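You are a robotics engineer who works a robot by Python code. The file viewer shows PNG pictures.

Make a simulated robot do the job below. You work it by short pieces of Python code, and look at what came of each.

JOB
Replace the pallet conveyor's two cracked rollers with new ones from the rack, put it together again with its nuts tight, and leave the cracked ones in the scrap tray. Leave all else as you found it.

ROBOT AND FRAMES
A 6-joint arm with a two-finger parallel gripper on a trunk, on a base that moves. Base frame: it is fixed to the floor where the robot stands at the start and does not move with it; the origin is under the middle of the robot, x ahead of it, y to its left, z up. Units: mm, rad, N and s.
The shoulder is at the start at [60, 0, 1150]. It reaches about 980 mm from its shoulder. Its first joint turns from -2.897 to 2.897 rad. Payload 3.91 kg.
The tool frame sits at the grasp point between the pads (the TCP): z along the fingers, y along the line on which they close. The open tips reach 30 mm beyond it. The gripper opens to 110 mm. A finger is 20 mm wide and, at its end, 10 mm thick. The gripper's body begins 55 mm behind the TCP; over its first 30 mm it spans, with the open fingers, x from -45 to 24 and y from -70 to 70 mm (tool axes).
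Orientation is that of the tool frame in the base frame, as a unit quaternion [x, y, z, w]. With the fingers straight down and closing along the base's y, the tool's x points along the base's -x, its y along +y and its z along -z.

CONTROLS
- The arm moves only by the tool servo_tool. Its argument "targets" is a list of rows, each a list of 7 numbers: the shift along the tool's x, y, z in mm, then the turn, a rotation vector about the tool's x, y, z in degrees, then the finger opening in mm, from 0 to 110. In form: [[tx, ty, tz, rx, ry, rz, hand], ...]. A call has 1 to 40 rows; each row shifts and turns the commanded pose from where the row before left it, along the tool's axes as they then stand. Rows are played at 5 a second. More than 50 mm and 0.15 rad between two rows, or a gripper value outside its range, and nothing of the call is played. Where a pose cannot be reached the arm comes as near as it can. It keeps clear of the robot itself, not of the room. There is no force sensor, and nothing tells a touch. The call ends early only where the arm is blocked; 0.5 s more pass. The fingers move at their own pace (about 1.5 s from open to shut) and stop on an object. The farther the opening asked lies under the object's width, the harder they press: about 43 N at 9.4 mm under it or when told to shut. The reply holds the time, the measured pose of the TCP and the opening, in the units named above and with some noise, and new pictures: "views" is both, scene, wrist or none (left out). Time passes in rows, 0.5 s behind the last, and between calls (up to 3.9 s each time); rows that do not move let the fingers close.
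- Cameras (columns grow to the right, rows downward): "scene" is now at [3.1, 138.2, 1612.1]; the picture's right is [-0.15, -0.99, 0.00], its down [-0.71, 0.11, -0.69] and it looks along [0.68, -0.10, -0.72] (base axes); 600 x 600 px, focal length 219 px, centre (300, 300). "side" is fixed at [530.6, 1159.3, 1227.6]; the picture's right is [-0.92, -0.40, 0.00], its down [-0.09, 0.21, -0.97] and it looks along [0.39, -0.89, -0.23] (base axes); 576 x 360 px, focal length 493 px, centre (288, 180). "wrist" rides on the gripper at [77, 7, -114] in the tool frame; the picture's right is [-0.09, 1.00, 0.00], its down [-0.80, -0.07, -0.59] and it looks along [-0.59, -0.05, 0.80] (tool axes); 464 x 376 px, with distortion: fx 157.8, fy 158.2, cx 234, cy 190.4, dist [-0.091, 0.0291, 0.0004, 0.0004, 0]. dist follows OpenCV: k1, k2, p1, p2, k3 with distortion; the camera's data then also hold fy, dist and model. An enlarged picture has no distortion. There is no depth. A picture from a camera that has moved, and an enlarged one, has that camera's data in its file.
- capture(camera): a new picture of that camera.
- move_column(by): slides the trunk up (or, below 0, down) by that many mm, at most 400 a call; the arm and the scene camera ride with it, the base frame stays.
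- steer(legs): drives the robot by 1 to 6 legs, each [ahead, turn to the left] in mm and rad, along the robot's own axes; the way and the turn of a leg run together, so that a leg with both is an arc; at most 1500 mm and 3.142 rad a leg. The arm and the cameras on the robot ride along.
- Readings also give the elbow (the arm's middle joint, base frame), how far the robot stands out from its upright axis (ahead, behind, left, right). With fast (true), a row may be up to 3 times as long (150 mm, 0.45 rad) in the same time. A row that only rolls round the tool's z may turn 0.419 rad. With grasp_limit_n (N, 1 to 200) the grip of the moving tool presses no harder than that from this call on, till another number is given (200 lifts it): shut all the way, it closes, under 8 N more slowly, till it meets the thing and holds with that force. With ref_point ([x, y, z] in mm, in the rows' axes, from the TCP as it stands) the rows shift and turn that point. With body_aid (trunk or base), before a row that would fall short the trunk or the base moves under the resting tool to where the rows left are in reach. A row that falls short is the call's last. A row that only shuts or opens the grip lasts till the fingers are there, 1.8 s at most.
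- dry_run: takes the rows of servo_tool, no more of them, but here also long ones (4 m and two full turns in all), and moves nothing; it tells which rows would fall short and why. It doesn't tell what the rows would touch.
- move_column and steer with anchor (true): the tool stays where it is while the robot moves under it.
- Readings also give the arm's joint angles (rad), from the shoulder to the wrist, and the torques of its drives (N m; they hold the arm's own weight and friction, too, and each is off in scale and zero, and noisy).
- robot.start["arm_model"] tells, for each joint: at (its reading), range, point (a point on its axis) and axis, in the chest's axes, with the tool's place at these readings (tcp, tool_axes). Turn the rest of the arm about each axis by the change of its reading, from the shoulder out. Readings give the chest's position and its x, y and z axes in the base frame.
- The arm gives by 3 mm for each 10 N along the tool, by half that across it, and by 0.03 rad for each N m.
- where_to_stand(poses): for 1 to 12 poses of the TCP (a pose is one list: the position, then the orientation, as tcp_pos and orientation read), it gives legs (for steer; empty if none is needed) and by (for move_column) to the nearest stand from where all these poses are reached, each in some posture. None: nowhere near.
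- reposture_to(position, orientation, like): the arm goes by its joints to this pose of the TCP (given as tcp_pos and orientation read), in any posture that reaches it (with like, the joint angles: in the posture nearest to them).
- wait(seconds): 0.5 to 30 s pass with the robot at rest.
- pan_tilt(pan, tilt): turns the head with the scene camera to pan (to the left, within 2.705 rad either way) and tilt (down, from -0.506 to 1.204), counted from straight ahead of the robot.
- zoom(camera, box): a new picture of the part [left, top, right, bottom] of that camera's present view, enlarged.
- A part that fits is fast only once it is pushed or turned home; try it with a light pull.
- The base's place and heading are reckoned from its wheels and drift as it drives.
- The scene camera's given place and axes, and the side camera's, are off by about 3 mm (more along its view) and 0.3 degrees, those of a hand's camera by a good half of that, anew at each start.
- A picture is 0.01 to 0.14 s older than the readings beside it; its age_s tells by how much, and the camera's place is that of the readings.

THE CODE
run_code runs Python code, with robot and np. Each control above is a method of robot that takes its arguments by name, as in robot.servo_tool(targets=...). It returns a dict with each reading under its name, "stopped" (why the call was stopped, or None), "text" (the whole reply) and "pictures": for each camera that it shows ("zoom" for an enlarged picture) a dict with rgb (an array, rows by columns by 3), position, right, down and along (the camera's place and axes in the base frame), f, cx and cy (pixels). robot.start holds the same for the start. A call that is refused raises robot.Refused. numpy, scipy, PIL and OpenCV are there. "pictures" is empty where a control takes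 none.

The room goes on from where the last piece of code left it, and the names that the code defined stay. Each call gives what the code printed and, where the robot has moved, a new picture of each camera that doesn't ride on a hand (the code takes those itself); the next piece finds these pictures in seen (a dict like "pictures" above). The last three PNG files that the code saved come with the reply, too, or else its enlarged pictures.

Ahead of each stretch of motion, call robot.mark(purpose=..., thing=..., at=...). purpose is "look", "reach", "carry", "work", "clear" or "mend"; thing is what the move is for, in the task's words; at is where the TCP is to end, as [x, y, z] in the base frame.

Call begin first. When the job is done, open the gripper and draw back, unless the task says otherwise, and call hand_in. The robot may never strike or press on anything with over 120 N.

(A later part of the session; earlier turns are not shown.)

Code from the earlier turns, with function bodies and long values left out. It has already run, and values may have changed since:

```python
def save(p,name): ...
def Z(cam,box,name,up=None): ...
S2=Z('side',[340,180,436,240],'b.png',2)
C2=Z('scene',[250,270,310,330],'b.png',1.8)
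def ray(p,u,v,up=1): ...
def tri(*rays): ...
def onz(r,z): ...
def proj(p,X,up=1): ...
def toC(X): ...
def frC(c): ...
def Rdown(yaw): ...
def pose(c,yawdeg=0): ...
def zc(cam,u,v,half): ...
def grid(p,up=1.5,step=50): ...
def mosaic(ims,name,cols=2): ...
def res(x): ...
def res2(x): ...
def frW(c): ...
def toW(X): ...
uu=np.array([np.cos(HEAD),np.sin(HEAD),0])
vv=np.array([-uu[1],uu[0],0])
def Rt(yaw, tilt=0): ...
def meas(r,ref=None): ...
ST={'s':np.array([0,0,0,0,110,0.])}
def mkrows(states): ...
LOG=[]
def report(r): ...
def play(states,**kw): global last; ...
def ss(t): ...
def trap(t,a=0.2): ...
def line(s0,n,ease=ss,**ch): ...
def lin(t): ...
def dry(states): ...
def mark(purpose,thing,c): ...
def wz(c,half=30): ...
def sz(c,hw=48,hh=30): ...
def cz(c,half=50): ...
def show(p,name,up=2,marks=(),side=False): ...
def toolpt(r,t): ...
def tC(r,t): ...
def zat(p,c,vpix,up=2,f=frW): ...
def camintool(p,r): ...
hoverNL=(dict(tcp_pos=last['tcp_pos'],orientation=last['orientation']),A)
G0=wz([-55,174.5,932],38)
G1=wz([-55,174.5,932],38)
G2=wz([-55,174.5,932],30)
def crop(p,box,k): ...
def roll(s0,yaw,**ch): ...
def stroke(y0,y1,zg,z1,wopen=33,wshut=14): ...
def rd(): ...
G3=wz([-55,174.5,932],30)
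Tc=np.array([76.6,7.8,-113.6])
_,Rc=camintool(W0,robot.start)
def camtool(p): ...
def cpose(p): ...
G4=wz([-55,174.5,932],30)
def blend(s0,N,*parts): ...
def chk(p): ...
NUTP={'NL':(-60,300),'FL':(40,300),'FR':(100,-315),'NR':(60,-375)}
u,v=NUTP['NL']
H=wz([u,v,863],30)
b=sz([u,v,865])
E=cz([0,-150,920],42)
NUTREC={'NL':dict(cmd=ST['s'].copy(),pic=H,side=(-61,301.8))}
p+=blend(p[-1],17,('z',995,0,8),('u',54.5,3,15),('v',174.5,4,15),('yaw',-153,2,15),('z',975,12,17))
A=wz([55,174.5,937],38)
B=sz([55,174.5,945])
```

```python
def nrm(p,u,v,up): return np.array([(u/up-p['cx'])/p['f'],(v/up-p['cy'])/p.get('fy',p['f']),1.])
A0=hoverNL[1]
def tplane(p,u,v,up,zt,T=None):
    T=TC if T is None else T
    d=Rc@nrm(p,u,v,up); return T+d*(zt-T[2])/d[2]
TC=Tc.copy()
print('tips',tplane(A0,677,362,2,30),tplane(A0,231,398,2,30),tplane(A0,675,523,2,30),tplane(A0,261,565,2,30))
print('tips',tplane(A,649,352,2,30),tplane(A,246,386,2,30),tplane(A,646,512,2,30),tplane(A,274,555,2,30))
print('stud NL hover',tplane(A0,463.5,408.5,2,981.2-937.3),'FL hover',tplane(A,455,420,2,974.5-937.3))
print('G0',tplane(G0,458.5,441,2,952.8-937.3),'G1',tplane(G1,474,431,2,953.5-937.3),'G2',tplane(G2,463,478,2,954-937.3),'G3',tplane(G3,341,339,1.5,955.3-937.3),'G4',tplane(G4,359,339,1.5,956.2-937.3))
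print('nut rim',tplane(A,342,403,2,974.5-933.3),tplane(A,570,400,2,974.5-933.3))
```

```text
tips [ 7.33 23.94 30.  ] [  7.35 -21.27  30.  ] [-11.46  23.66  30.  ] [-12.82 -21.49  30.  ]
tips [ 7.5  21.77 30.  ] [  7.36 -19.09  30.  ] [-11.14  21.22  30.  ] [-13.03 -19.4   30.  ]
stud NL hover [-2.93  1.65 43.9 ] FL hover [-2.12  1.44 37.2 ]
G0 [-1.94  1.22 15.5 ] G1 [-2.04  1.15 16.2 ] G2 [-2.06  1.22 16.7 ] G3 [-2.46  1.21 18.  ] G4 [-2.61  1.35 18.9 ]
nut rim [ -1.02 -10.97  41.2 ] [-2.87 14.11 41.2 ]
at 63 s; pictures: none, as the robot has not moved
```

```python
TC=np.array([78.9,6.6,-113.6])
def t2c(xy,yaw):  # tool xy offset -> conveyor uv
    d=Rt(yaw).apply([xy[0],xy[1],0]); return np.array([d@uu,d@vv])
def unscrew(name,y0,y1,duv=(0,0),lastturn=150):
    s=ST['s']; u,v=s[0]+duv[0],s[1]+duv[1]
    p=line(s,4,z=952.8,w=35,u=u,v=v); p+=line(p[-1],1,w=14)
    play(p)
    mark('work',name,[u,v,958])
    play(roll(ST['s'],y1,z=953.7))
    zg=953.7
    for k in range(3):
        stroke(y0,y1,zg,zg+0.95); zg+=0.93
    r=stroke(y0,y0+lastturn,zg,zg+5.0)
    print('rise',meas(r)[2]-zg)
unscrew('far-left nut',-153,181,t2c((0.2,0.25),-153))
G=wz([55,174.5,935],30); show(G,'a.png',1.5)
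B=sz([55,174.5,945]); show(B,'b.png',2)
```

```text
t=65.2 stop=None cmd=[  54.79  174.37  952.8  -153.     14.  ] meas=[  54.41  174.55  952.1  -153.14    0.15   -0.06] w=24.1 j7=2.887 tq=[  0.56 -18.46   0.02  -5.39   0.1   -0.05  -0.06] trunk=35.0
t=68.8 stop=None cmd=[ 54.79 174.37 953.7  181.    14.  ] meas=[ 54.45 174.46 952.6  181.1    0.04  -0.23] w=24.1 j7=-2.939 tq=[ -1.44 -18.77   0.18  -4.41   0.5   -0.03   0.02] trunk=35.0
t=77.2 stop=None cmd=[ 54.79 174.37 954.65 181.    14.  ] meas=[ 53.15 174.51 952.7  180.76   0.18   0.27] w=24.5 j7=-2.957 tq=[  1.04 -18.24  -0.23  -5.29  -0.35  -0.1    0.05] trunk=35.0
t=85.4 stop=None cmd=[ 54.79 174.37 955.58 181.    14.  ] meas=[ 55.24 174.32 954.   181.1    0.11   0.02] w=24.3 j7=-2.948 tq=[  0.56 -19.44   0.14  -6.59   0.02  -0.24   0.04] trunk=35.0
t=93.8 stop=None cmd=[ 54.79 174.37 956.51 181.    14.  ] meas=[ 54.53 173.95 956.5  180.99   0.09   0.13] w=24.2 j7=-2.958 tq=[  0.31 -17.2   -0.33  -3.07   0.04   0.92  -0.03] trunk=35.0
t=100.5 stop=None cmd=[ 54.79 174.37 961.49  -3.    14.  ] meas=[ 53.58 174.78 962.7   -2.99  -0.23  -0.03] w=24.6 j7=0.267 tq=[  0.56 -18.07   0.25  -7.26  -0.07  -0.85   0.01] trunk=35.0
rise 6.21000000000015
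at 100 s; pictures: scene, side, a.png, b.png
```

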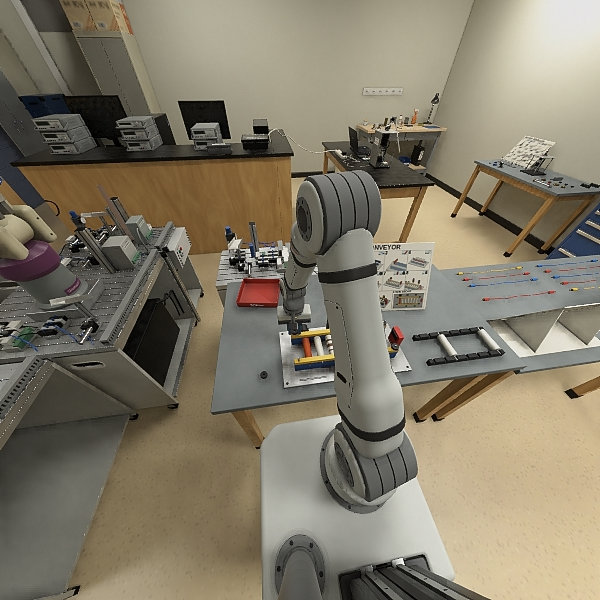

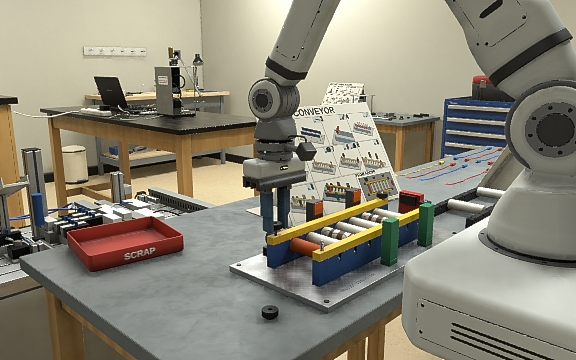

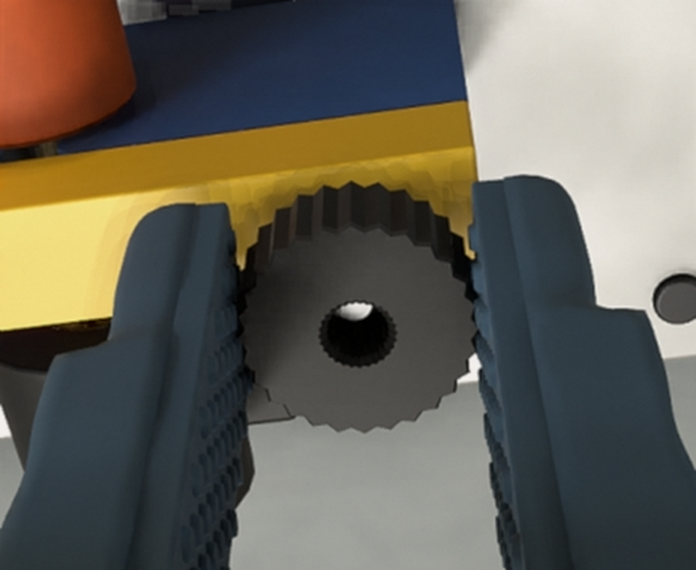

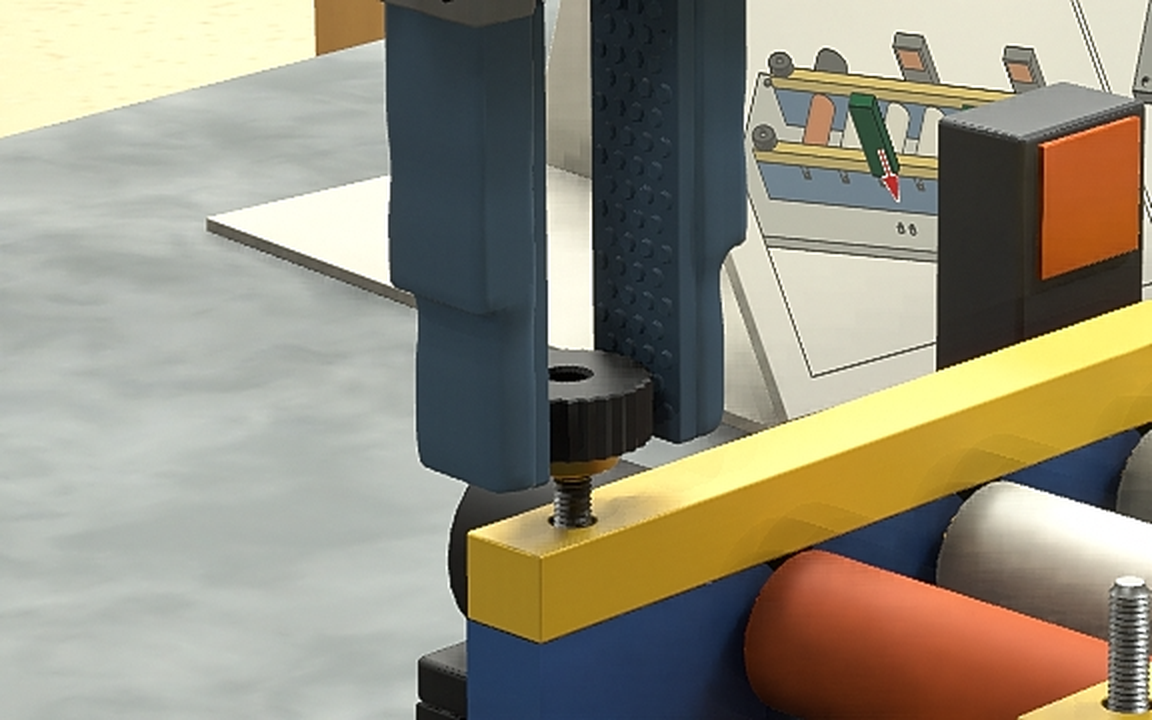

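```python
u,v=NUTP['FL']
mark('carry','far-left nut',[u,v,883.3])
p=blend(ST['s'],17,('z',984,0,4),('u',u,4,11),('v',v,4,11),('yaw',0,4,11),('z',890,7,14),('z',883.3,13,17))
chk(p); r=play(p)
H=wz([u,v,863],30); NUTREC['FL']=dict(cmd=ST['s'].copy(),pic=H)
b=sz([u,v,865]); show(b,'c.png',1.5)
mark('reach','far-right nut',[54.5,-175,952.8])
p=line(ST['s'],1,w=40)
p+=blend(p[-1],24,('z',1010,0,7),('u',54.5,4,21),('v',-175.3,4,22),('yaw',-196,2,21),('z',975,19,24))
chk(p)
r=play(p,fast=True)
A=wz([55,-174.5,937],38); ar=rd(); show(A,'a.png',2)
B=sz([55,-174.5,945]); show(B,'b.png',2)
```

```text
rows 17 max step 28.1 max roll 0.5
t=104.0 stop=None cmd=[ 40.  300.  883.3   0.   14. ] meas=[ 40.61 300.5  885.1   -0.07   0.09   0.13] w=24.6 j7=0.482 tq=[  0.39 -20.22   0.06  -4.34  -0.06  -0.11   0.04] trunk=35.0
rows 25 max step 39.5 max roll 12.9
t=109.9 stop=None cmd=[  54.5 -175.3  975.  -196.    40. ] meas=[  52.73 -175.32  976.5  -195.93   -0.22   -0.12] w=39.4 j7=2.878 tq=[  0.22 -20.51  -0.19  -6.39  -0.07  -0.13   0.03] trunk=35.0
at 110 s; pictures: scene, side, c.png, a.png, b.png
```

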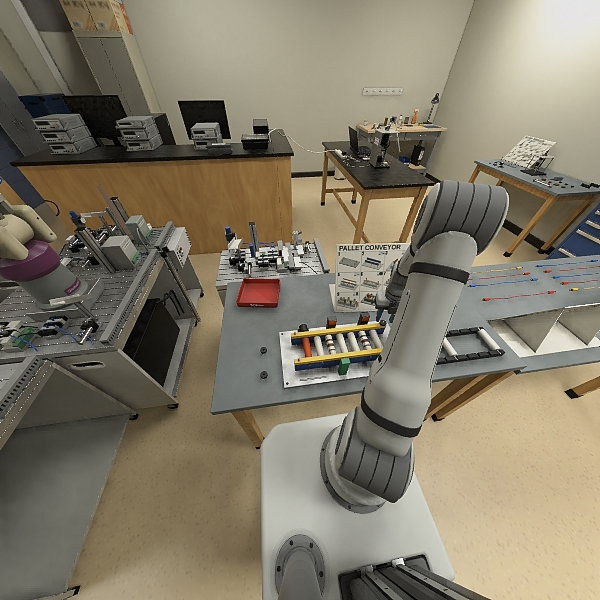

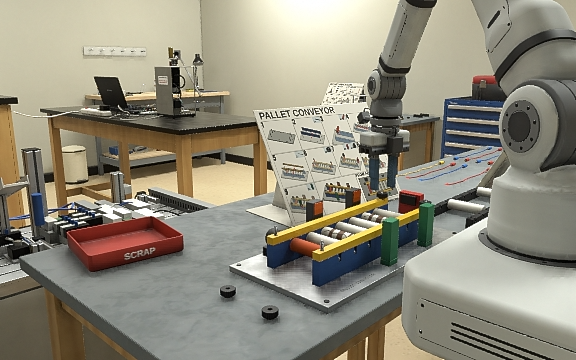

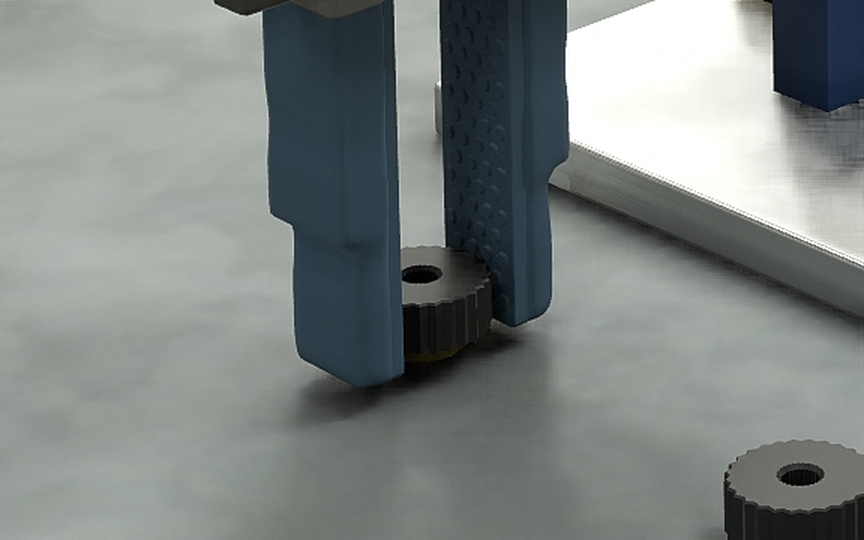

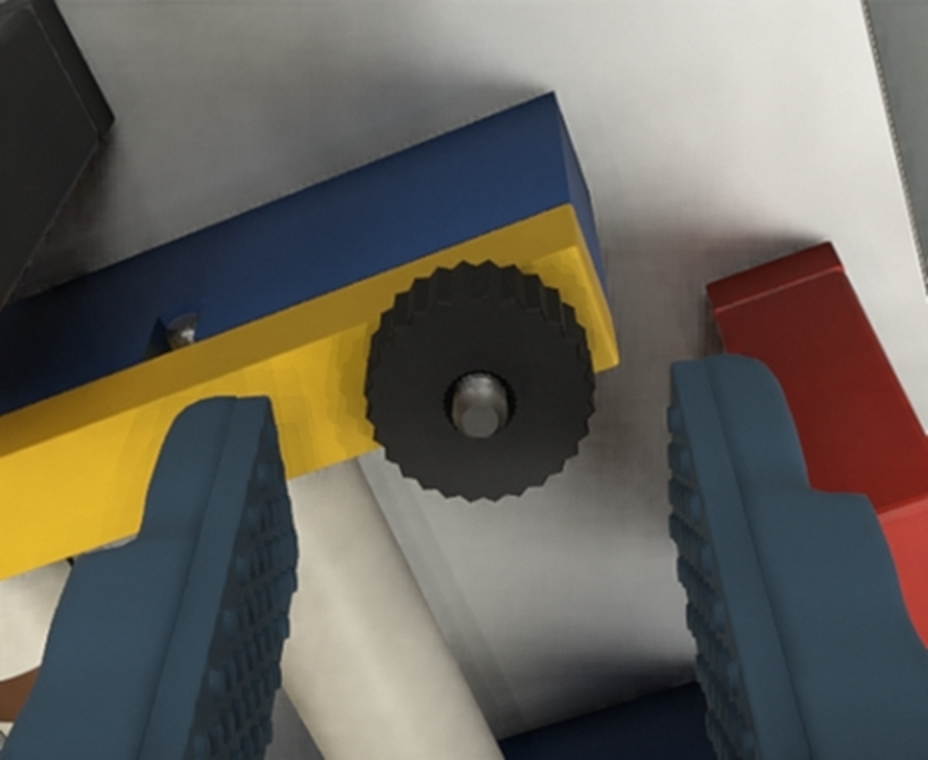

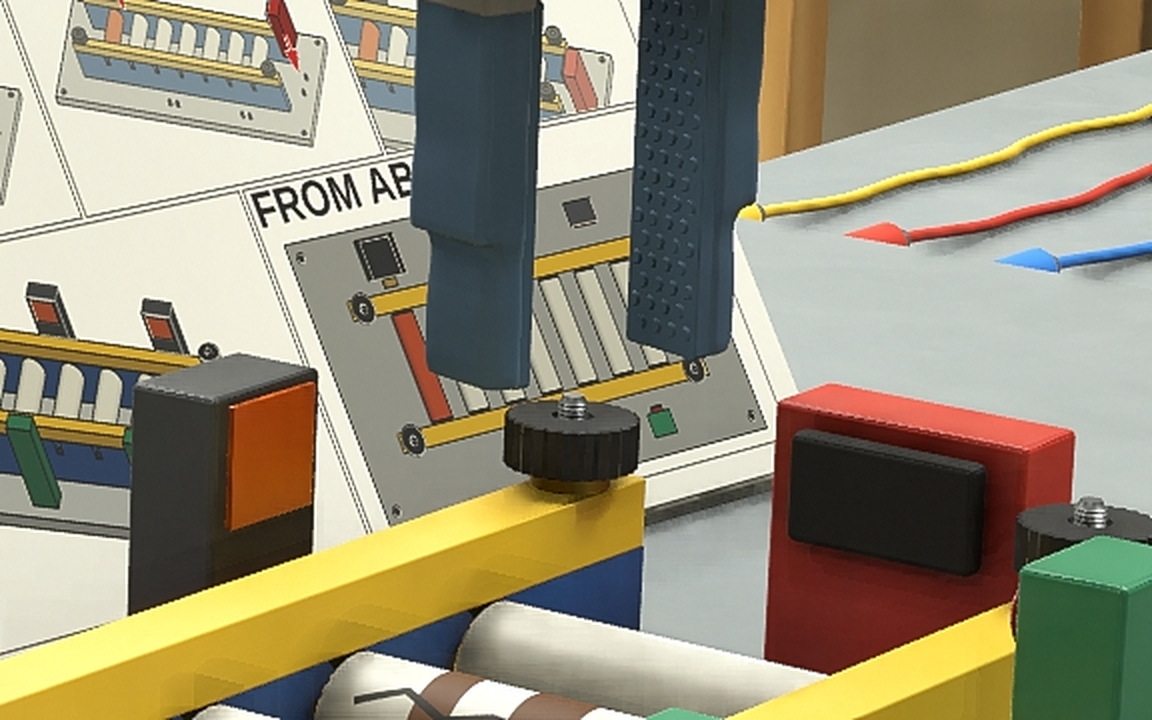

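```python
for z in (975,976,977): 
    t=tplane(A,480,419,2,z-937.3); print(z,t,t2c(t,-196))
def fingers_side(p,c,yaw,w,up=2):
    R=Rt(yaw); out=[]
    for sy in (1,-1):
        for t in [(10,sy*w/2,30),(-10,sy*w/2,30),(10,sy*(w/2+10),30),(-10,sy*(w/2+10),30)]:
            d=R.apply(t); out.append((t,proj(p,frW(np.array(c)+[d@uu,d@vv,d[2]]),up)))
    return out
for t,q in fingers_side(B,[55.1,-174.4,975],-196,39.4): print(t,q)
print(proj(B,frW([55.1,-174.4,937.3]),2))
```

```text
975 [ 1.32  0.51 37.7 ] [ 1.13 -0.86]
976 [ 0.81  0.47 38.7 ] [ 0.65 -0.68]
977 [ 0.29  0.43 39.7 ] [ 0.16 -0.5 ]
(10, 19.7, 30) [619.28 337.31]
(-10, 19.7, 30) [688.1  358.91]
(10, 29.7, 30) [658.13 331.17]
(-10, 29.7, 30) [727.22 352.59]
(10, -19.7, 30) [462.99 361.97]
(-10, -19.7, 30) [530.65 384.31]
(10, -29.7, 30) [422.49 368.37]
(-10, -29.7, 30) [489.84 390.89]
[573.91 398.86]
at 110 s; pictures: none, as the robot has not moved
```

```python
unscrew('far-right nut',-197,138,(0.8,-0.5))
G=wz([55,-174.5,935],30); show(G,'a.png',1.5)
B=sz([55,-174.5,945]); show(B,'b.png',2)
```

```text
t=111.6 stop=None cmd=[  55.3 -175.8  952.8 -196.    14. ] meas=[  52.93 -174.71  955.   -196.04    0.01   -0.34] w=24.4 j7=2.878 tq=[  0.17 -20.43  -0.13  -5.53   0.04  -0.07  -0.06] trunk=35.0
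t=115.2 stop=None cmd=[  55.3 -175.8  953.7  138.    14. ] meas=[  52.94 -175.88  955.6   138.06   -0.07    0.25] w=24.3 j7=-2.967 tq=[  1.06 -21.14  -0.22  -8.    -0.36  -1.31   0.21] trunk=35.0
t=123.2 stop=None cmd=[  55.3  -175.8   954.65  138.     14.  ] meas=[  54.27 -176.02  955.2   137.91    0.23   -0.04] w=24.5 j7=-2.964 tq=[  0.48 -22.85  -0.27  -7.45  -0.16  -0.26   0.14] trunk=35.0
t=131.4 stop=None cmd=[  55.3  -175.8   955.58  138.     14.  ] meas=[  53.96 -175.18  958.3   137.9     0.      0.  ] w=24.3 j7=-2.964 tq=[  1.5  -20.14  -0.35  -6.09  -0.28  -0.36   0.09] trunk=35.0
t=139.4 stop=None cmd=[  55.3  -175.8   956.51  138.     14.  ] meas=[  53.89 -174.99  959.5   138.06   -0.02   -0.11] w=24.2 j7=-2.96 tq=[  1.42 -21.74  -0.22  -7.45  -0.26  -0.3    0.05] trunk=35.0
t=145.8 stop=None cmd=[  55.3  -175.8   961.49  -47.     14.  ] meas=[  53.64 -176.05  964.8   -46.99    0.28    0.17] w=24.7 j7=0.258 tq=[  1.24 -20.3   -0.21  -4.98  -0.24   0.21   0.06] trunk=35.0
rise 8.31000000000006
at 146 s; pictures: scene, side, a.png, b.png
```

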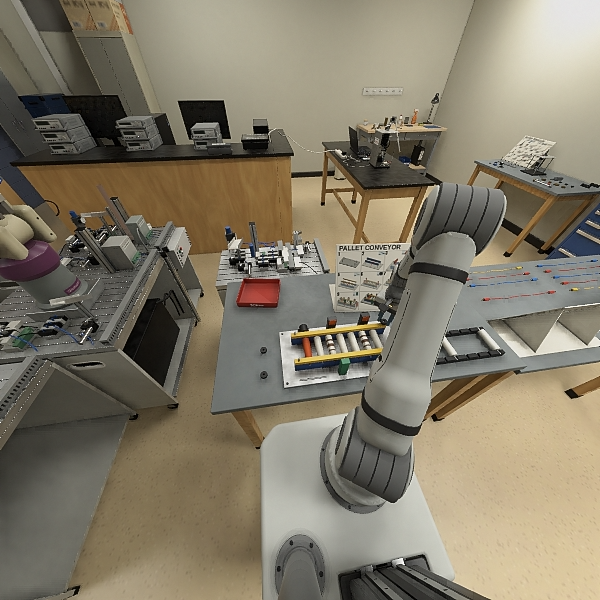

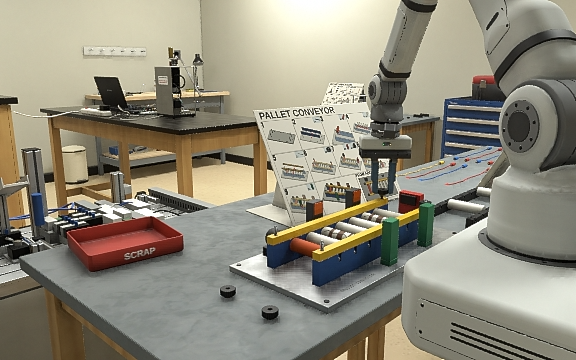

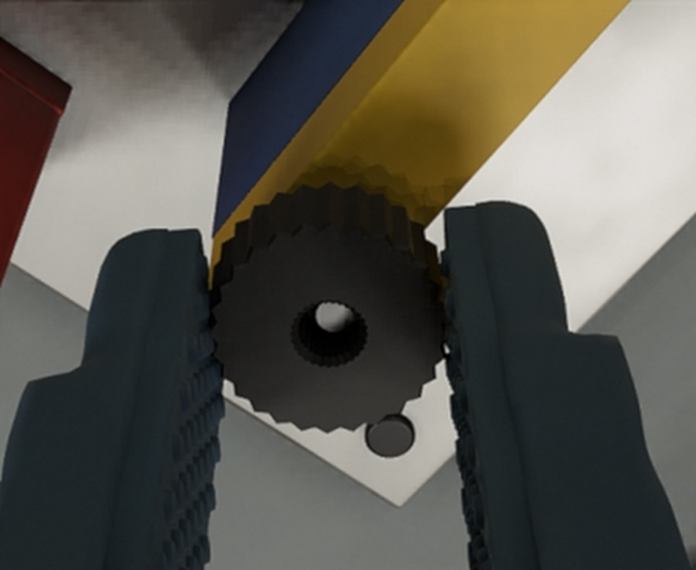

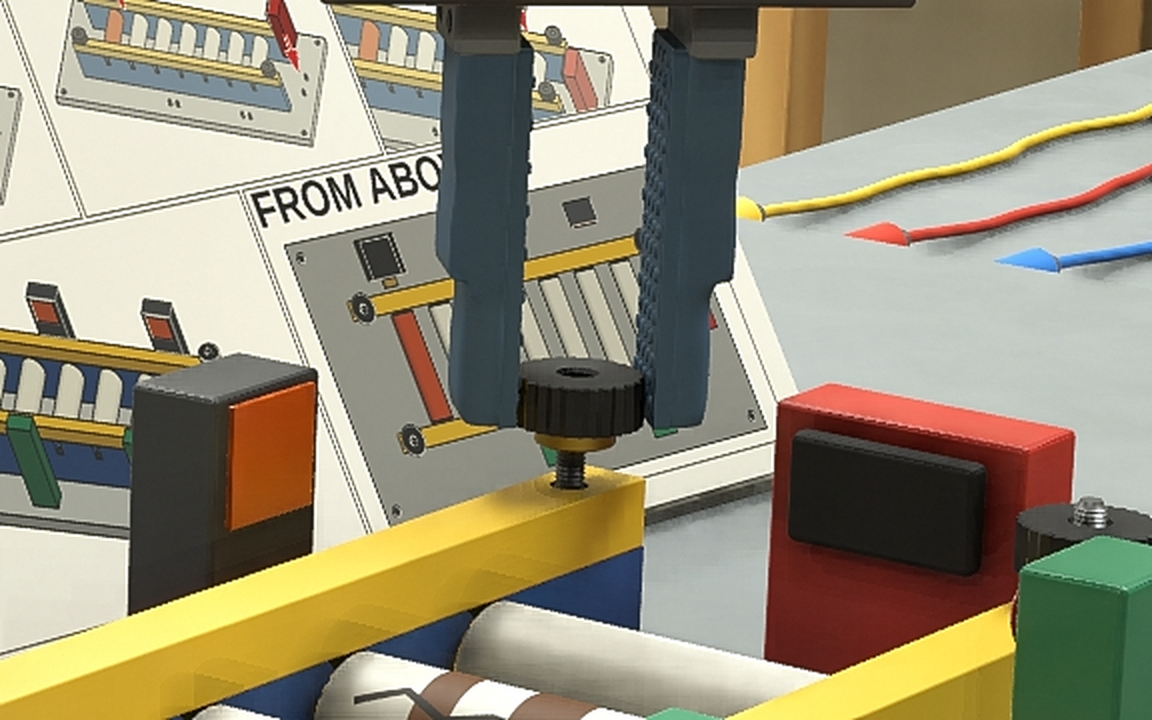

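```python
NUTP['FR']=(95,-310); NUTP['NR']=(95,-365)
u,v=NUTP['FR']
mark('carry','far-right nut',[u,v,883.3])
p=blend(ST['s'],17,('z',984,0,4),('u',u,4,11),('v',v,4,11),('yaw',-90,4,12),('z',890,8,14),('z',883.3,13,17))
chk(p); r=play(p)
H=wz([u,v,863],30); NUTREC['FR']=dict(cmd=ST['s'].copy(),pic=H); show(H,'c.png',1.5)
mark('reach','near-right nut',[-55,-175,952.8])
p=line(ST['s'],1,w=40)
p+=blend(p[-1],17,('z',1000,0,7),('u',-54.7,4,15),('v',-175.3,4,15),('yaw',-204,1,17,lambda t:trap(t,0.15)),('z',974,13,17))
chk(p)
r=play(p)
A=wz([-55,-174.5,937],38); ar=rd(); show(A,'a.png',2)
B=sz([-55,-174.5,945]); show(B,'b.png',2)
```

```text
rows 17 max step 29.8 max roll 6.7
t=149.5 stop=None cmd=[  95.  -310.   883.3  -90.    14. ] meas=[  93.69 -311.25  884.8   -90.2    -0.03    0.16] w=24.7 j7=0.864 tq=[  0.62 -25.94   0.14  -7.01   0.02  -0.14  -0.06] trunk=35.0
rows 18 max step 27.4 max roll 8.4
t=154.1 stop=None cmd=[ -54.7 -175.3  974.  -204.    40. ] meas=[ -56.75 -174.28  975.5  -204.09    0.34   -0.13] w=39.5 j7=2.864 tq=[  0.2  -15.88  -0.14  -5.79  -0.04   0.08   0.02] trunk=35.0
at 154 s; pictures: scene, side, c.png, a.png, b.png
```

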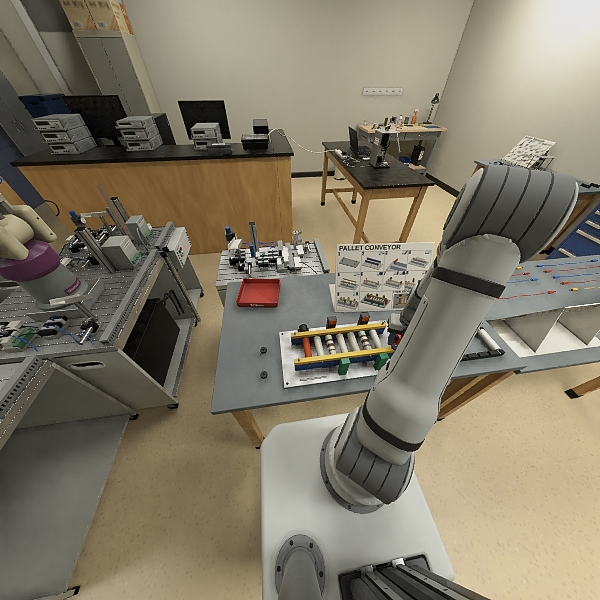

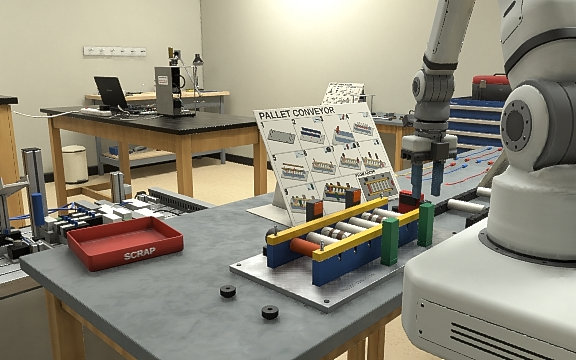

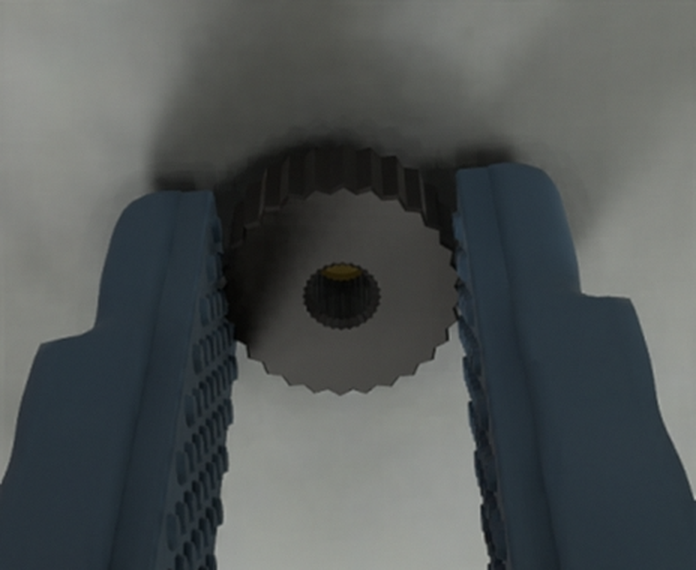

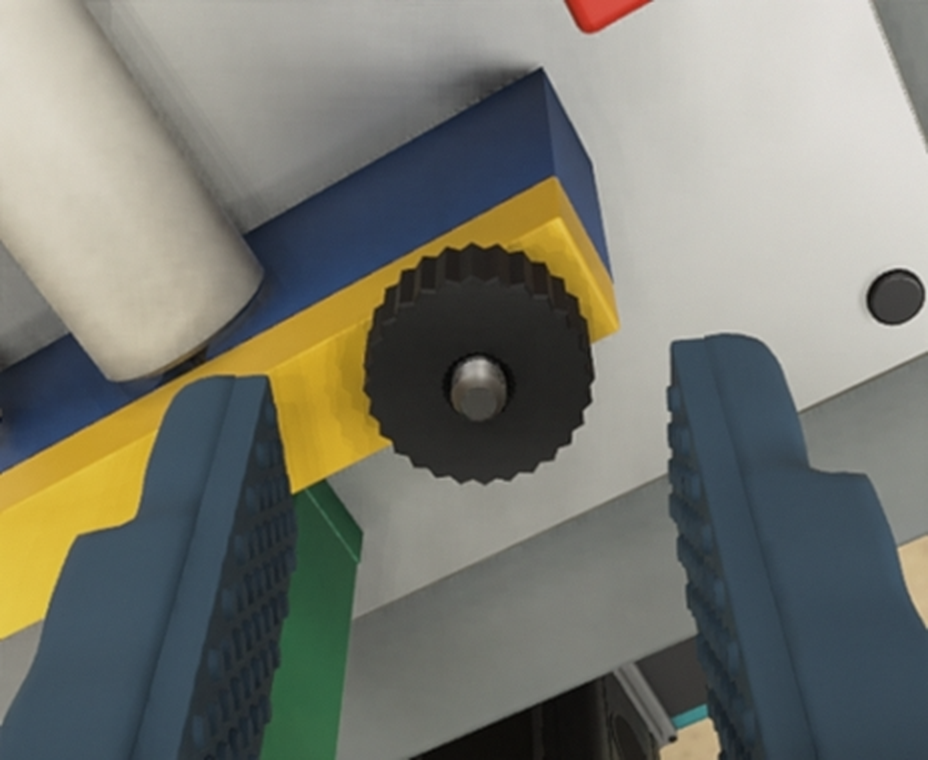

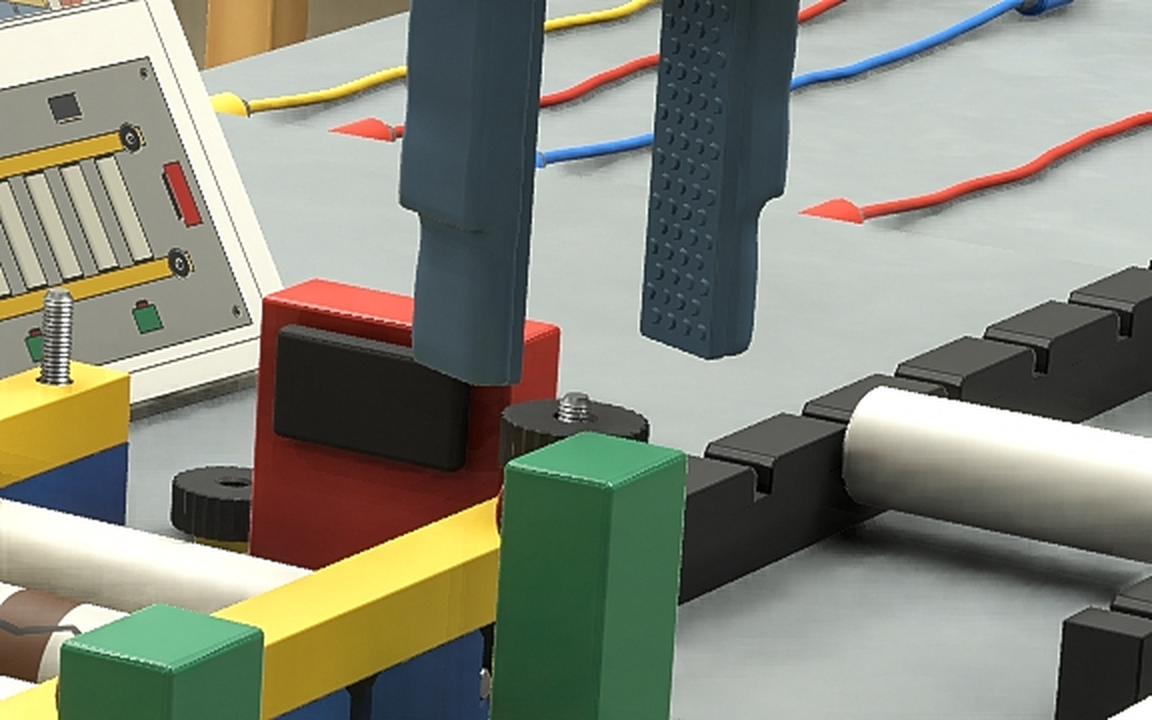

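```python
t=tplane(A,479,402,2,975.2-937.3); d=t2c(t,-204); print(t,d)
for tt,q in fingers_side(B,[-55.1,-174.6,975],-204,39.4): print(tt,q)
assert np.linalg.norm(d)<2
unscrew('near-right nut',-205,130,d*0.8)
G=wz([-55,-174.5,935],30); show(G,'a.png',1.5)
B=sz([-55,-174.5,945]); show(B,'b.png',2)
```

```text
[ 0.78  0.47 37.9 ] [ 0.52 -0.74]
(10, 19.7, 30) [631.48 335.77]
(-10, 19.7, 30) [701.59 362.3 ]
(10, 29.7, 30) [675.94 330.51]
(-10, 29.7, 30) [746.57 356.86]
(10, -19.7, 30) [453.34 356.87]
(-10, -19.7, 30) [521.38 384.12]
(10, -29.7, 30) [407.37 362.31]
(-10, -29.7, 30) [474.85 389.75]
t=155.9 stop=None cmd=[ -54.28 -175.89  952.8  -204.     14.  ] meas=[ -56.26 -175.59  954.6  -204.09    0.11   -0.23] w=24.3 j7=2.866 tq=[ -0.38 -16.94  -0.16  -4.9    0.06   0.02   0.05] trunk=35.0
t=159.5 stop=None cmd=[ -54.28 -175.89  953.7   130.     14.  ] meas=[ -55.88 -175.77  956.2   130.11   -0.22    0.06] w=24.3 j7=-2.96 tq=[ -0.74 -17.41   0.29  -6.18   0.08  -0.51   0.05] trunk=35.0
t=167.5 stop=None cmd=[ -54.28 -175.89  954.65  130.     14.  ] meas=[ -55.78 -174.88  957.6   130.11    0.14    0.08] w=24.5 j7=-2.967 tq=[  0.24 -16.57   0.09  -5.34  -0.09  -0.19   0.09] trunk=35.0
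t=175.7 stop=None cmd=[ -54.28 -175.89  955.58  130.     14.  ] meas=[ -55.65 -174.94  958.    130.11   -0.03   -0.11] w=24.3 j7=-2.958 tq=[  0.98 -19.12  -0.01  -5.75  -0.26   0.4    0.07] trunk=35.0
t=183.8 stop=None cmd=[ -54.28 -175.89  956.51  130.     14.  ] meas=[ -55.04 -176.31  960.8   129.95    0.      0.  ] w=24.7 j7=-2.962 tq=[  0.69 -17.97   0.01  -6.04   0.03  -0.11   0.08] trunk=35.0
t=190.7 stop=None cmd=[ -54.28 -175.89  961.49  -55.     14.  ] meas=[ -56.12 -175.96  965.5   -54.81    0.18    0.18] w=24.2 j7=0.253 tq=[  0.75 -17.46   0.05  -5.93  -0.11  -0.51   0.01] trunk=35.0
rise 9.010000000000105
at 191 s; pictures: scene, side, a.png, b.png
```

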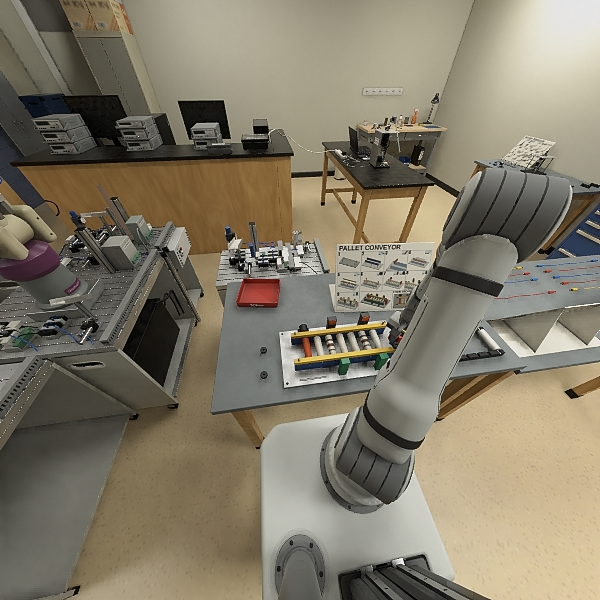

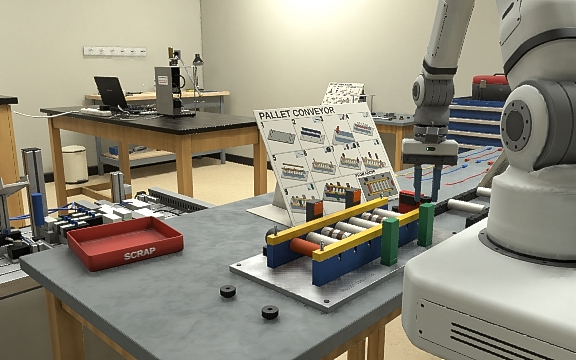

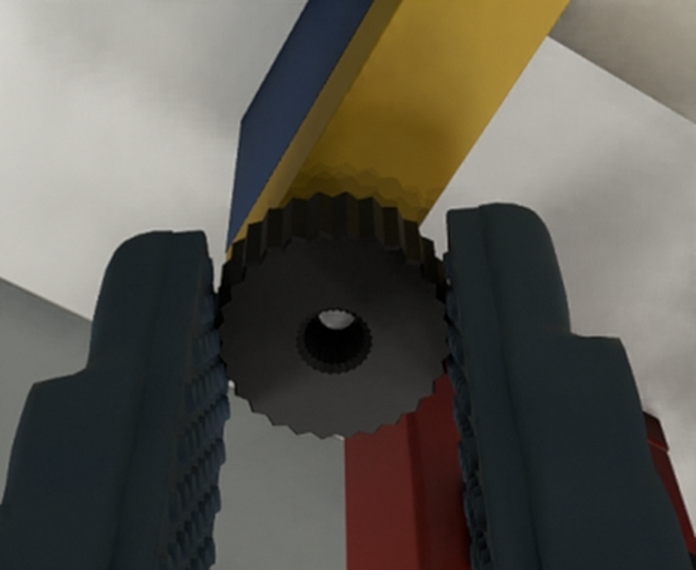

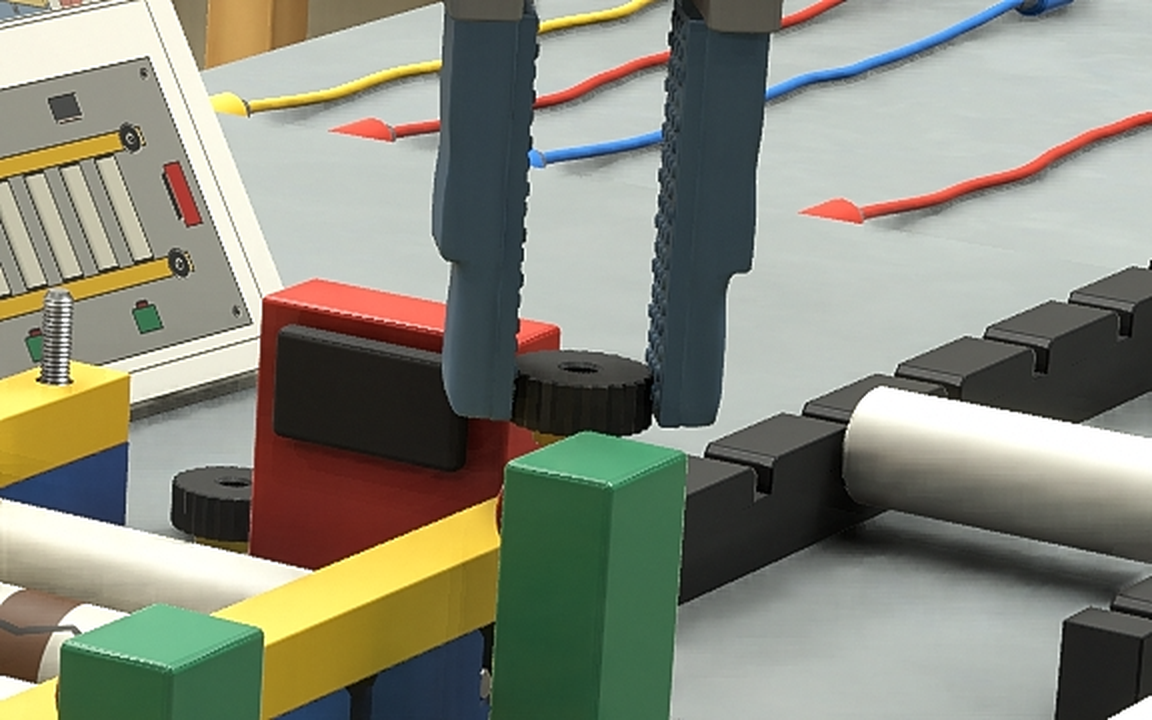

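```python
u,v=NUTP['NR']
mark('carry','near-right nut',[u,v,883.6])
p=blend(ST['s'],19,('z',988,0,5),('u',u,4,13),('v',v,4,13),('yaw',-90,4,13),('z',891,10,16),('z',883.6,15,19))
chk(p); r=play(p)
H=wz([u,v,863],30); NUTREC['NR']=dict(cmd=ST['s'].copy(),pic=H); show(H,'c.png',1.5)
mark('reach','near rail',[-55,-18,938])
p=line(ST['s'],1,w=38)
p+=blend(p[-1],20,('z',1005,0,7),('u',-54.5,4,17),('v',-18,4,17),('w',30,8,14),('z',962,15,20))
chk(p)
r=play(p)
A=wz([-55,0,919],70); ar=rd(); show(A,'a.png',2)
B=sz([-55,-18,925]); show(B,'b.png',2)
```

```text
rows 19 max step 40.0 max roll 4.9
t=194.9 stop=None cmd=[  95.  -365.   883.6  -90.    14. ] meas=[  94.79 -365.76  887.1   -90.04   -0.1    -0.35] w=24.2 j7=0.805 tq=[ -0.04 -26.5   -0.28  -7.25  -0.1    0.06   0.08] trunk=35.0
rows 21 max step 43.5 max roll 0.0
t=199.9 stop=None cmd=[-54.5 -18.  962.  -90.   30. ] meas=[-54.51 -17.65 965.6  -90.04   0.07   0.09] w=29.7 j7=1.239 tq=[  0.06 -13.7    0.52  -4.22   0.    -0.1    0.05] trunk=35.0
at 200 s; pictures: scene, side, c.png, a.png, b.png
```

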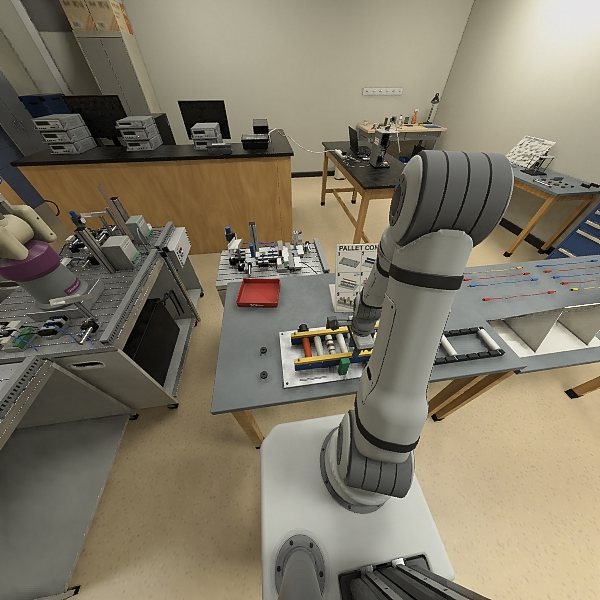

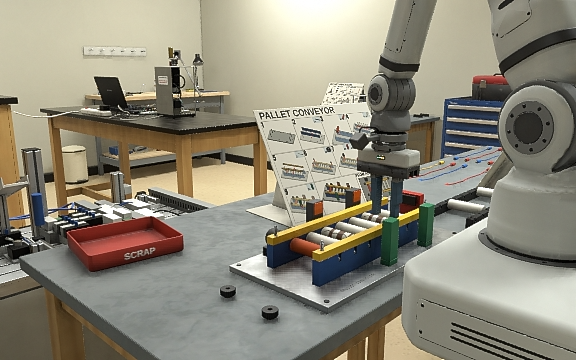

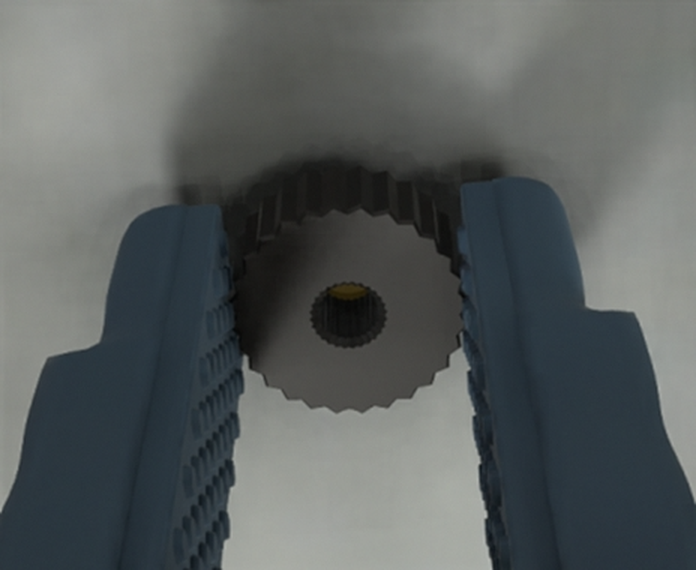

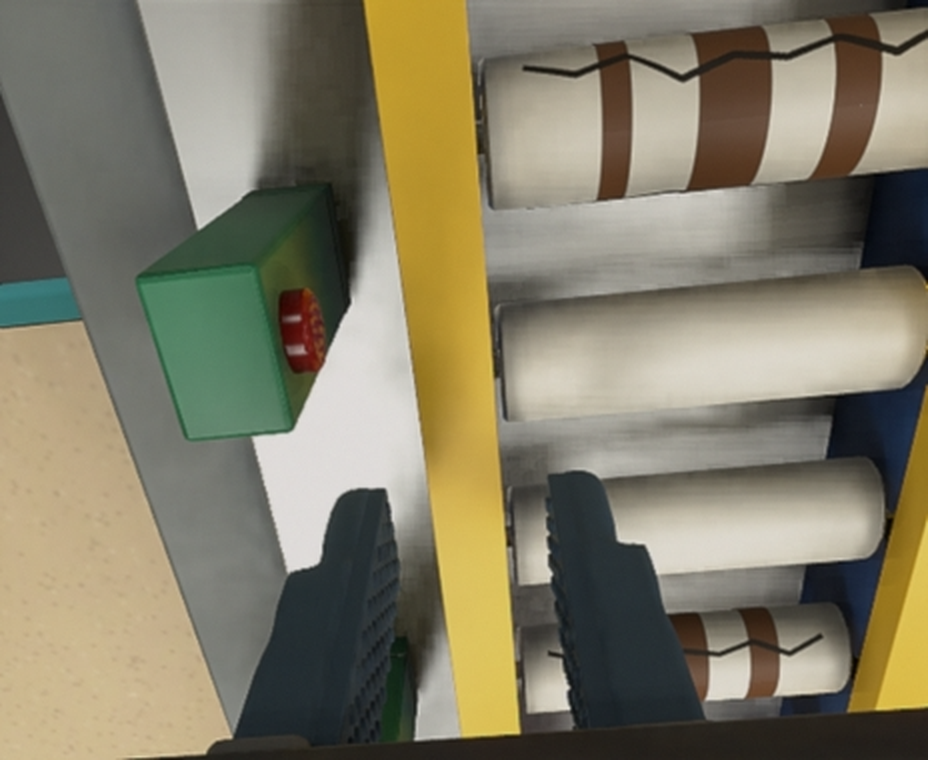

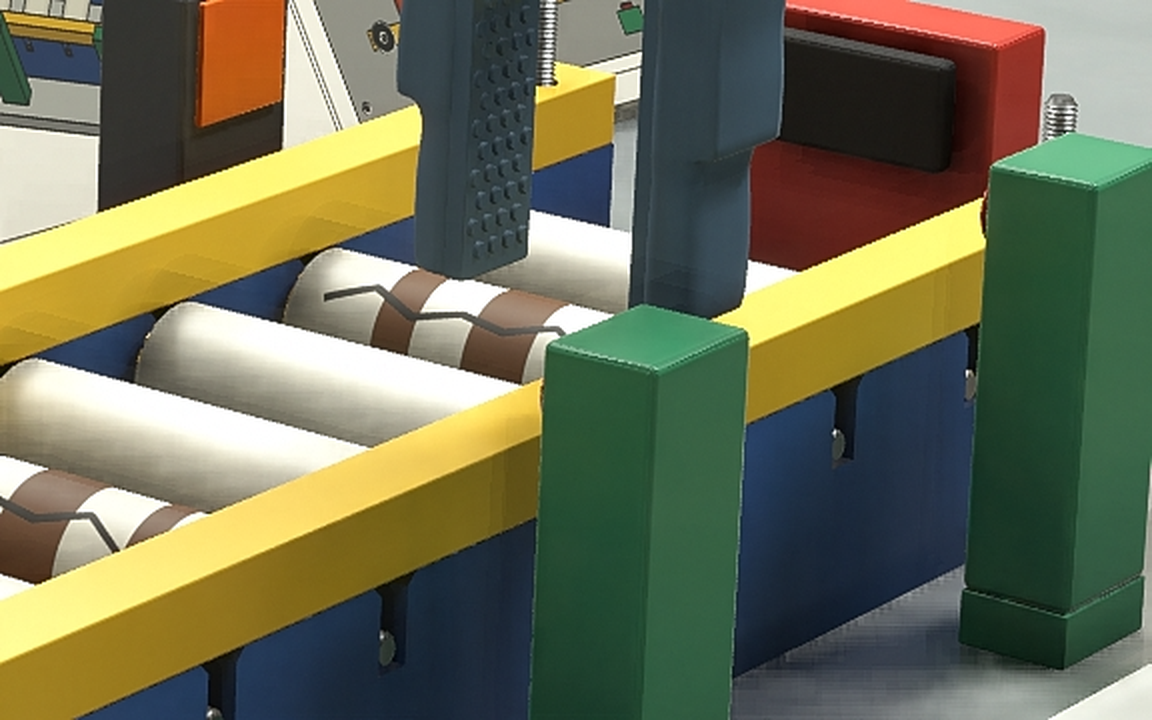

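```python
for tt,q in fingers_side(B,[-55,-18,965.6],-90,29.7): print(tt,q)
zt=965.6-919.2
L=[tplane(A,*q,2,zt) for q in [(363,0),(395,240),(427,470),(459,735)]]; Rr=[tplane(A,*q,2,zt) for q in [(466,0),(485,240),(502,480),(520,730)]]
print(np.array(L),np.array(Rr),sep='\n')
zt=965.6-894.5
print('rollers',[tplane(A,*q,2,zt) for q in [(720,44),(720,189),(700,286),(700,407),(760,467),(760,567)]])
for s,r in LOG: print(r['time'],s[:4],meas(r,s[3])[:3]-s[:3],r['chest position'])
```

```text
(10, 14.85, 30) [468.15 292.19]
(-10, 14.85, 30) [536.64 266.09]
(10, 24.85, 30) [417.19 279.51]
(-10, 24.85, 30) [485.95 253.77]
(10, -14.85, 30) [623.74 330.89]
(-10, -14.85, 30) [691.41 303.68]
(10, -24.85, 30) [677.63 344.29]
(-10, -24.85, 30) [744.98 316.7 ]
[[ 84.3   -9.27  46.4 ]
 [ 50.13  -9.15  46.4 ]
 [  5.25  -8.7   46.4 ]
 [-71.83  -9.24  46.4 ]]
[[ 82.9    6.61  46.4 ]
 [ 48.71   6.95  46.4 ]
 [  1.54   6.99  46.4 ]
 [-71.45   7.14  46.4 ]]
rollers [array([73.08, 52.43, 71.1 ]), array([49.25, 54.65, 71.1 ]), array([31.03, 52.12, 71.1 ]), array([ 4.06, 54.25, 71.1 ]), array([-12.5 ,  70.06,  71.1 ]), array([-41.54,  73.58,  71.1 ])]
15.2 [ -55.   174.5  982.  -148. ] [ 0.06  0.18 -1.1 ] [399.2, 462.1, 1149.1]
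17.3 [ -55.   174.5  952.8 -148. ] [-1.16 -0.27 -0.3 ] [399.2, 462.0, 1149.2]
19.7 [-55.  174.5 952.8  32. ] [-0.93  0.56  1.3 ] [399.2, 462.1, 1149.1]
21.6 [-55.7 174.6 953.8 184. ] [-0.35  1.05 -0.4 ] [399.3, 462.2, 1149.1]
29.9 [-55.7 174.9 957.  184. ] [ 0.19 -0.97 -1.8 ] [399.0, 462.1, 1149.3]
38.1 [-55.7 174.9 959.  184. ] [ 0.15 -0.88 -2.7 ] [399.3, 461.9, 1149.3]
46.3 [-55.7 174.6 960.4 184. ] [-0.2  -0.49 -4.  ] [399.1, 461.7, 1149.3]
54.5 [-55.7  174.6  961.33 184.  ] [ 0.14 -0.26 -1.13] [399.4, 463.0, 1149.2]
59.0 [-60.  300.  883.3   0. ] [-0.16  2.2   0.6 ] [399.4, 462.9, 1149.3]
63.3 [  54.5  174.5  975.  -153. ] [-1.04  1.19 -0.6 ] [399.6, 462.9, 1149.2]
65.2 [  54.79  174.37  952.8  -153.  ] [-0.38  0.18 -0.7 ] [399.6, 462.9, 1149.2]
68.8 [ 54.79 174.37 953.7  181.  ] [-0.34  0.09 -1.1 ] [399.9, 462.6, 1149.2]
77.2 [ 54.79 174.37 954.65 181.  ] [-1.64  0.14 -1.95] [399.8, 463.1, 1149.3]
85.4 [ 54.79 174.37 955.58 181.  ] [ 0.45 -0.04 -1.58] [399.8, 462.8, 1149.2]
93.8 [ 54.79 174.37 956.51 181.  ] [-0.26 -0.41 -0.01] [399.1, 462.5, 1150.3]
100.5 [ 54.79 174.37 961.49  -3.  ] [-1.21  0.41  1.21] [399.6, 462.1, 1150.4]
104.0 [ 40.  300.  883.3   0. ] [0.61 0.5  1.8 ] [400.0, 461.9, 1150.3]
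109.9 [  54.5 -175.3  975.  -196. ] [-1.77 -0.02  1.5 ] [399.9, 462.0, 1150.4]
111.6 [  55.3 -175.8  952.8 -196. ] [-2.37  1.09  2.2 ] [399.9, 461.9, 1150.3]
115.2 [  55.3 -175.8  953.7  138. ] [-2.36 -0.08  1.9 ] [399.4, 462.5, 1150.4]
123.2 [  55.3  -175.8   954.65  138.  ] [-1.03 -0.22  0.55] [400.0, 461.7, 1150.3]
131.4 [  55.3  -175.8   955.58  138.  ] [-1.34  0.62  2.72] [399.9, 462.2, 1150.4]
139.4 [  55.3  -175.8   956.51  138.  ] [-1.41  0.81  2.99] [400.1, 462.2, 1150.3]
145.8 [  55.3  -175.8   961.49  -47.  ] [-1.66 -0.25  3.31] [400.0, 462.0, 1150.4]
149.5 [  95.  -310.   883.3  -90. ] [-1.31 -1.25  1.5 ] [399.9, 461.8, 1150.4]
154.1 [ -54.7 -175.3  974.  -204. ] [-2.05  1.02  1.5 ] [399.7, 462.0, 1150.3]
155.9 [ -54.28 -175.89  952.8  -204.  ] [-1.98  0.3   1.8 ] [399.6, 461.9, 1150.4]
159.5 [ -54.28 -175.89  953.7   130.  ] [-1.59  0.13  2.5 ] [399.5, 462.1, 1150.3]
167.5 [ -54.28 -175.89  954.65  130.  ] [-1.5   1.02  2.95] [399.8, 462.0, 1150.4]
175.7 [ -54.28 -175.89  955.58  130.  ] [-1.37  0.96  2.42] [399.7, 462.7, 1150.4]
183.8 [ -54.28 -175.89  956.51  130.  ] [-0.75 -0.41  4.29] [399.4, 462.9, 1150.5]
190.7 [ -54.28 -175.89  961.49  -55.  ] [-1.84 -0.07  4.01] [399.4, 463.0, 1150.5]
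194.9 [  95.  -365.   883.6  -90. ] [-0.21 -0.76  3.5 ] [399.4, 462.9, 1150.4]
199.9 [-54.5 -18.  962.  -90. ] [-0.01  0.35  3.6 ] [399.3, 462.9, 1150.4]
at 200 s; pictures: none, as the robot has not moved
```

```python
def rebase(du=0,dv=0,dz=0,dyaw=0):
    ST['s'][:4]+=[du,dv,dz,dyaw]; ST['p']=frC(ST['s'][:3]); ST['R']=Rt(ST['s'][3],ST['s'][5])
rebase(du=0.6,dv=1.0,dz=4.8)
p=line(ST['s'],5,u=-55,z=938.3); p+=line(p[-1],1,w=5)
r=play(p)
A=wz([-55,0,919],70); show(A,'a.png',2)
B=sz([-55,-18,915]); show(B,'b.png',2)
RAIL={'N':dict(cmd=ST['s'].copy(),pic=A,meas=meas(r),j=r['joint angles'])}
for tt,q in fingers_side(B,[-55,-17,938.3],-90,15): print(tt,q)
```

```text
t=202.0 stop=None cmd=[-55.  -17.  938.3 -90.    5. ] meas=[-57.24 -18.34 938.2  -90.04   0.23   0.12] w=15.2 j7=1.23 tq=[  0.07 -13.98   0.    -2.99  -0.22   0.25   0.07] trunk=35.0
(10, 7.5, 30) [497.92 404.58]
(-10, 7.5, 30) [565.99 376.08]
(10, 17.5, 30) [446.81 390.74]
(-10, 17.5, 30) [515.14 362.63]
(10, -7.5, 30) [575.93 425.7 ]
(-10, -7.5, 30) [643.59 396.6 ]
(10, -17.5, 30) [628.86 440.04]
(-10, -17.5, 30) [696.22 410.52]
at 202 s; pictures: scene, side, a.png, b.png
```

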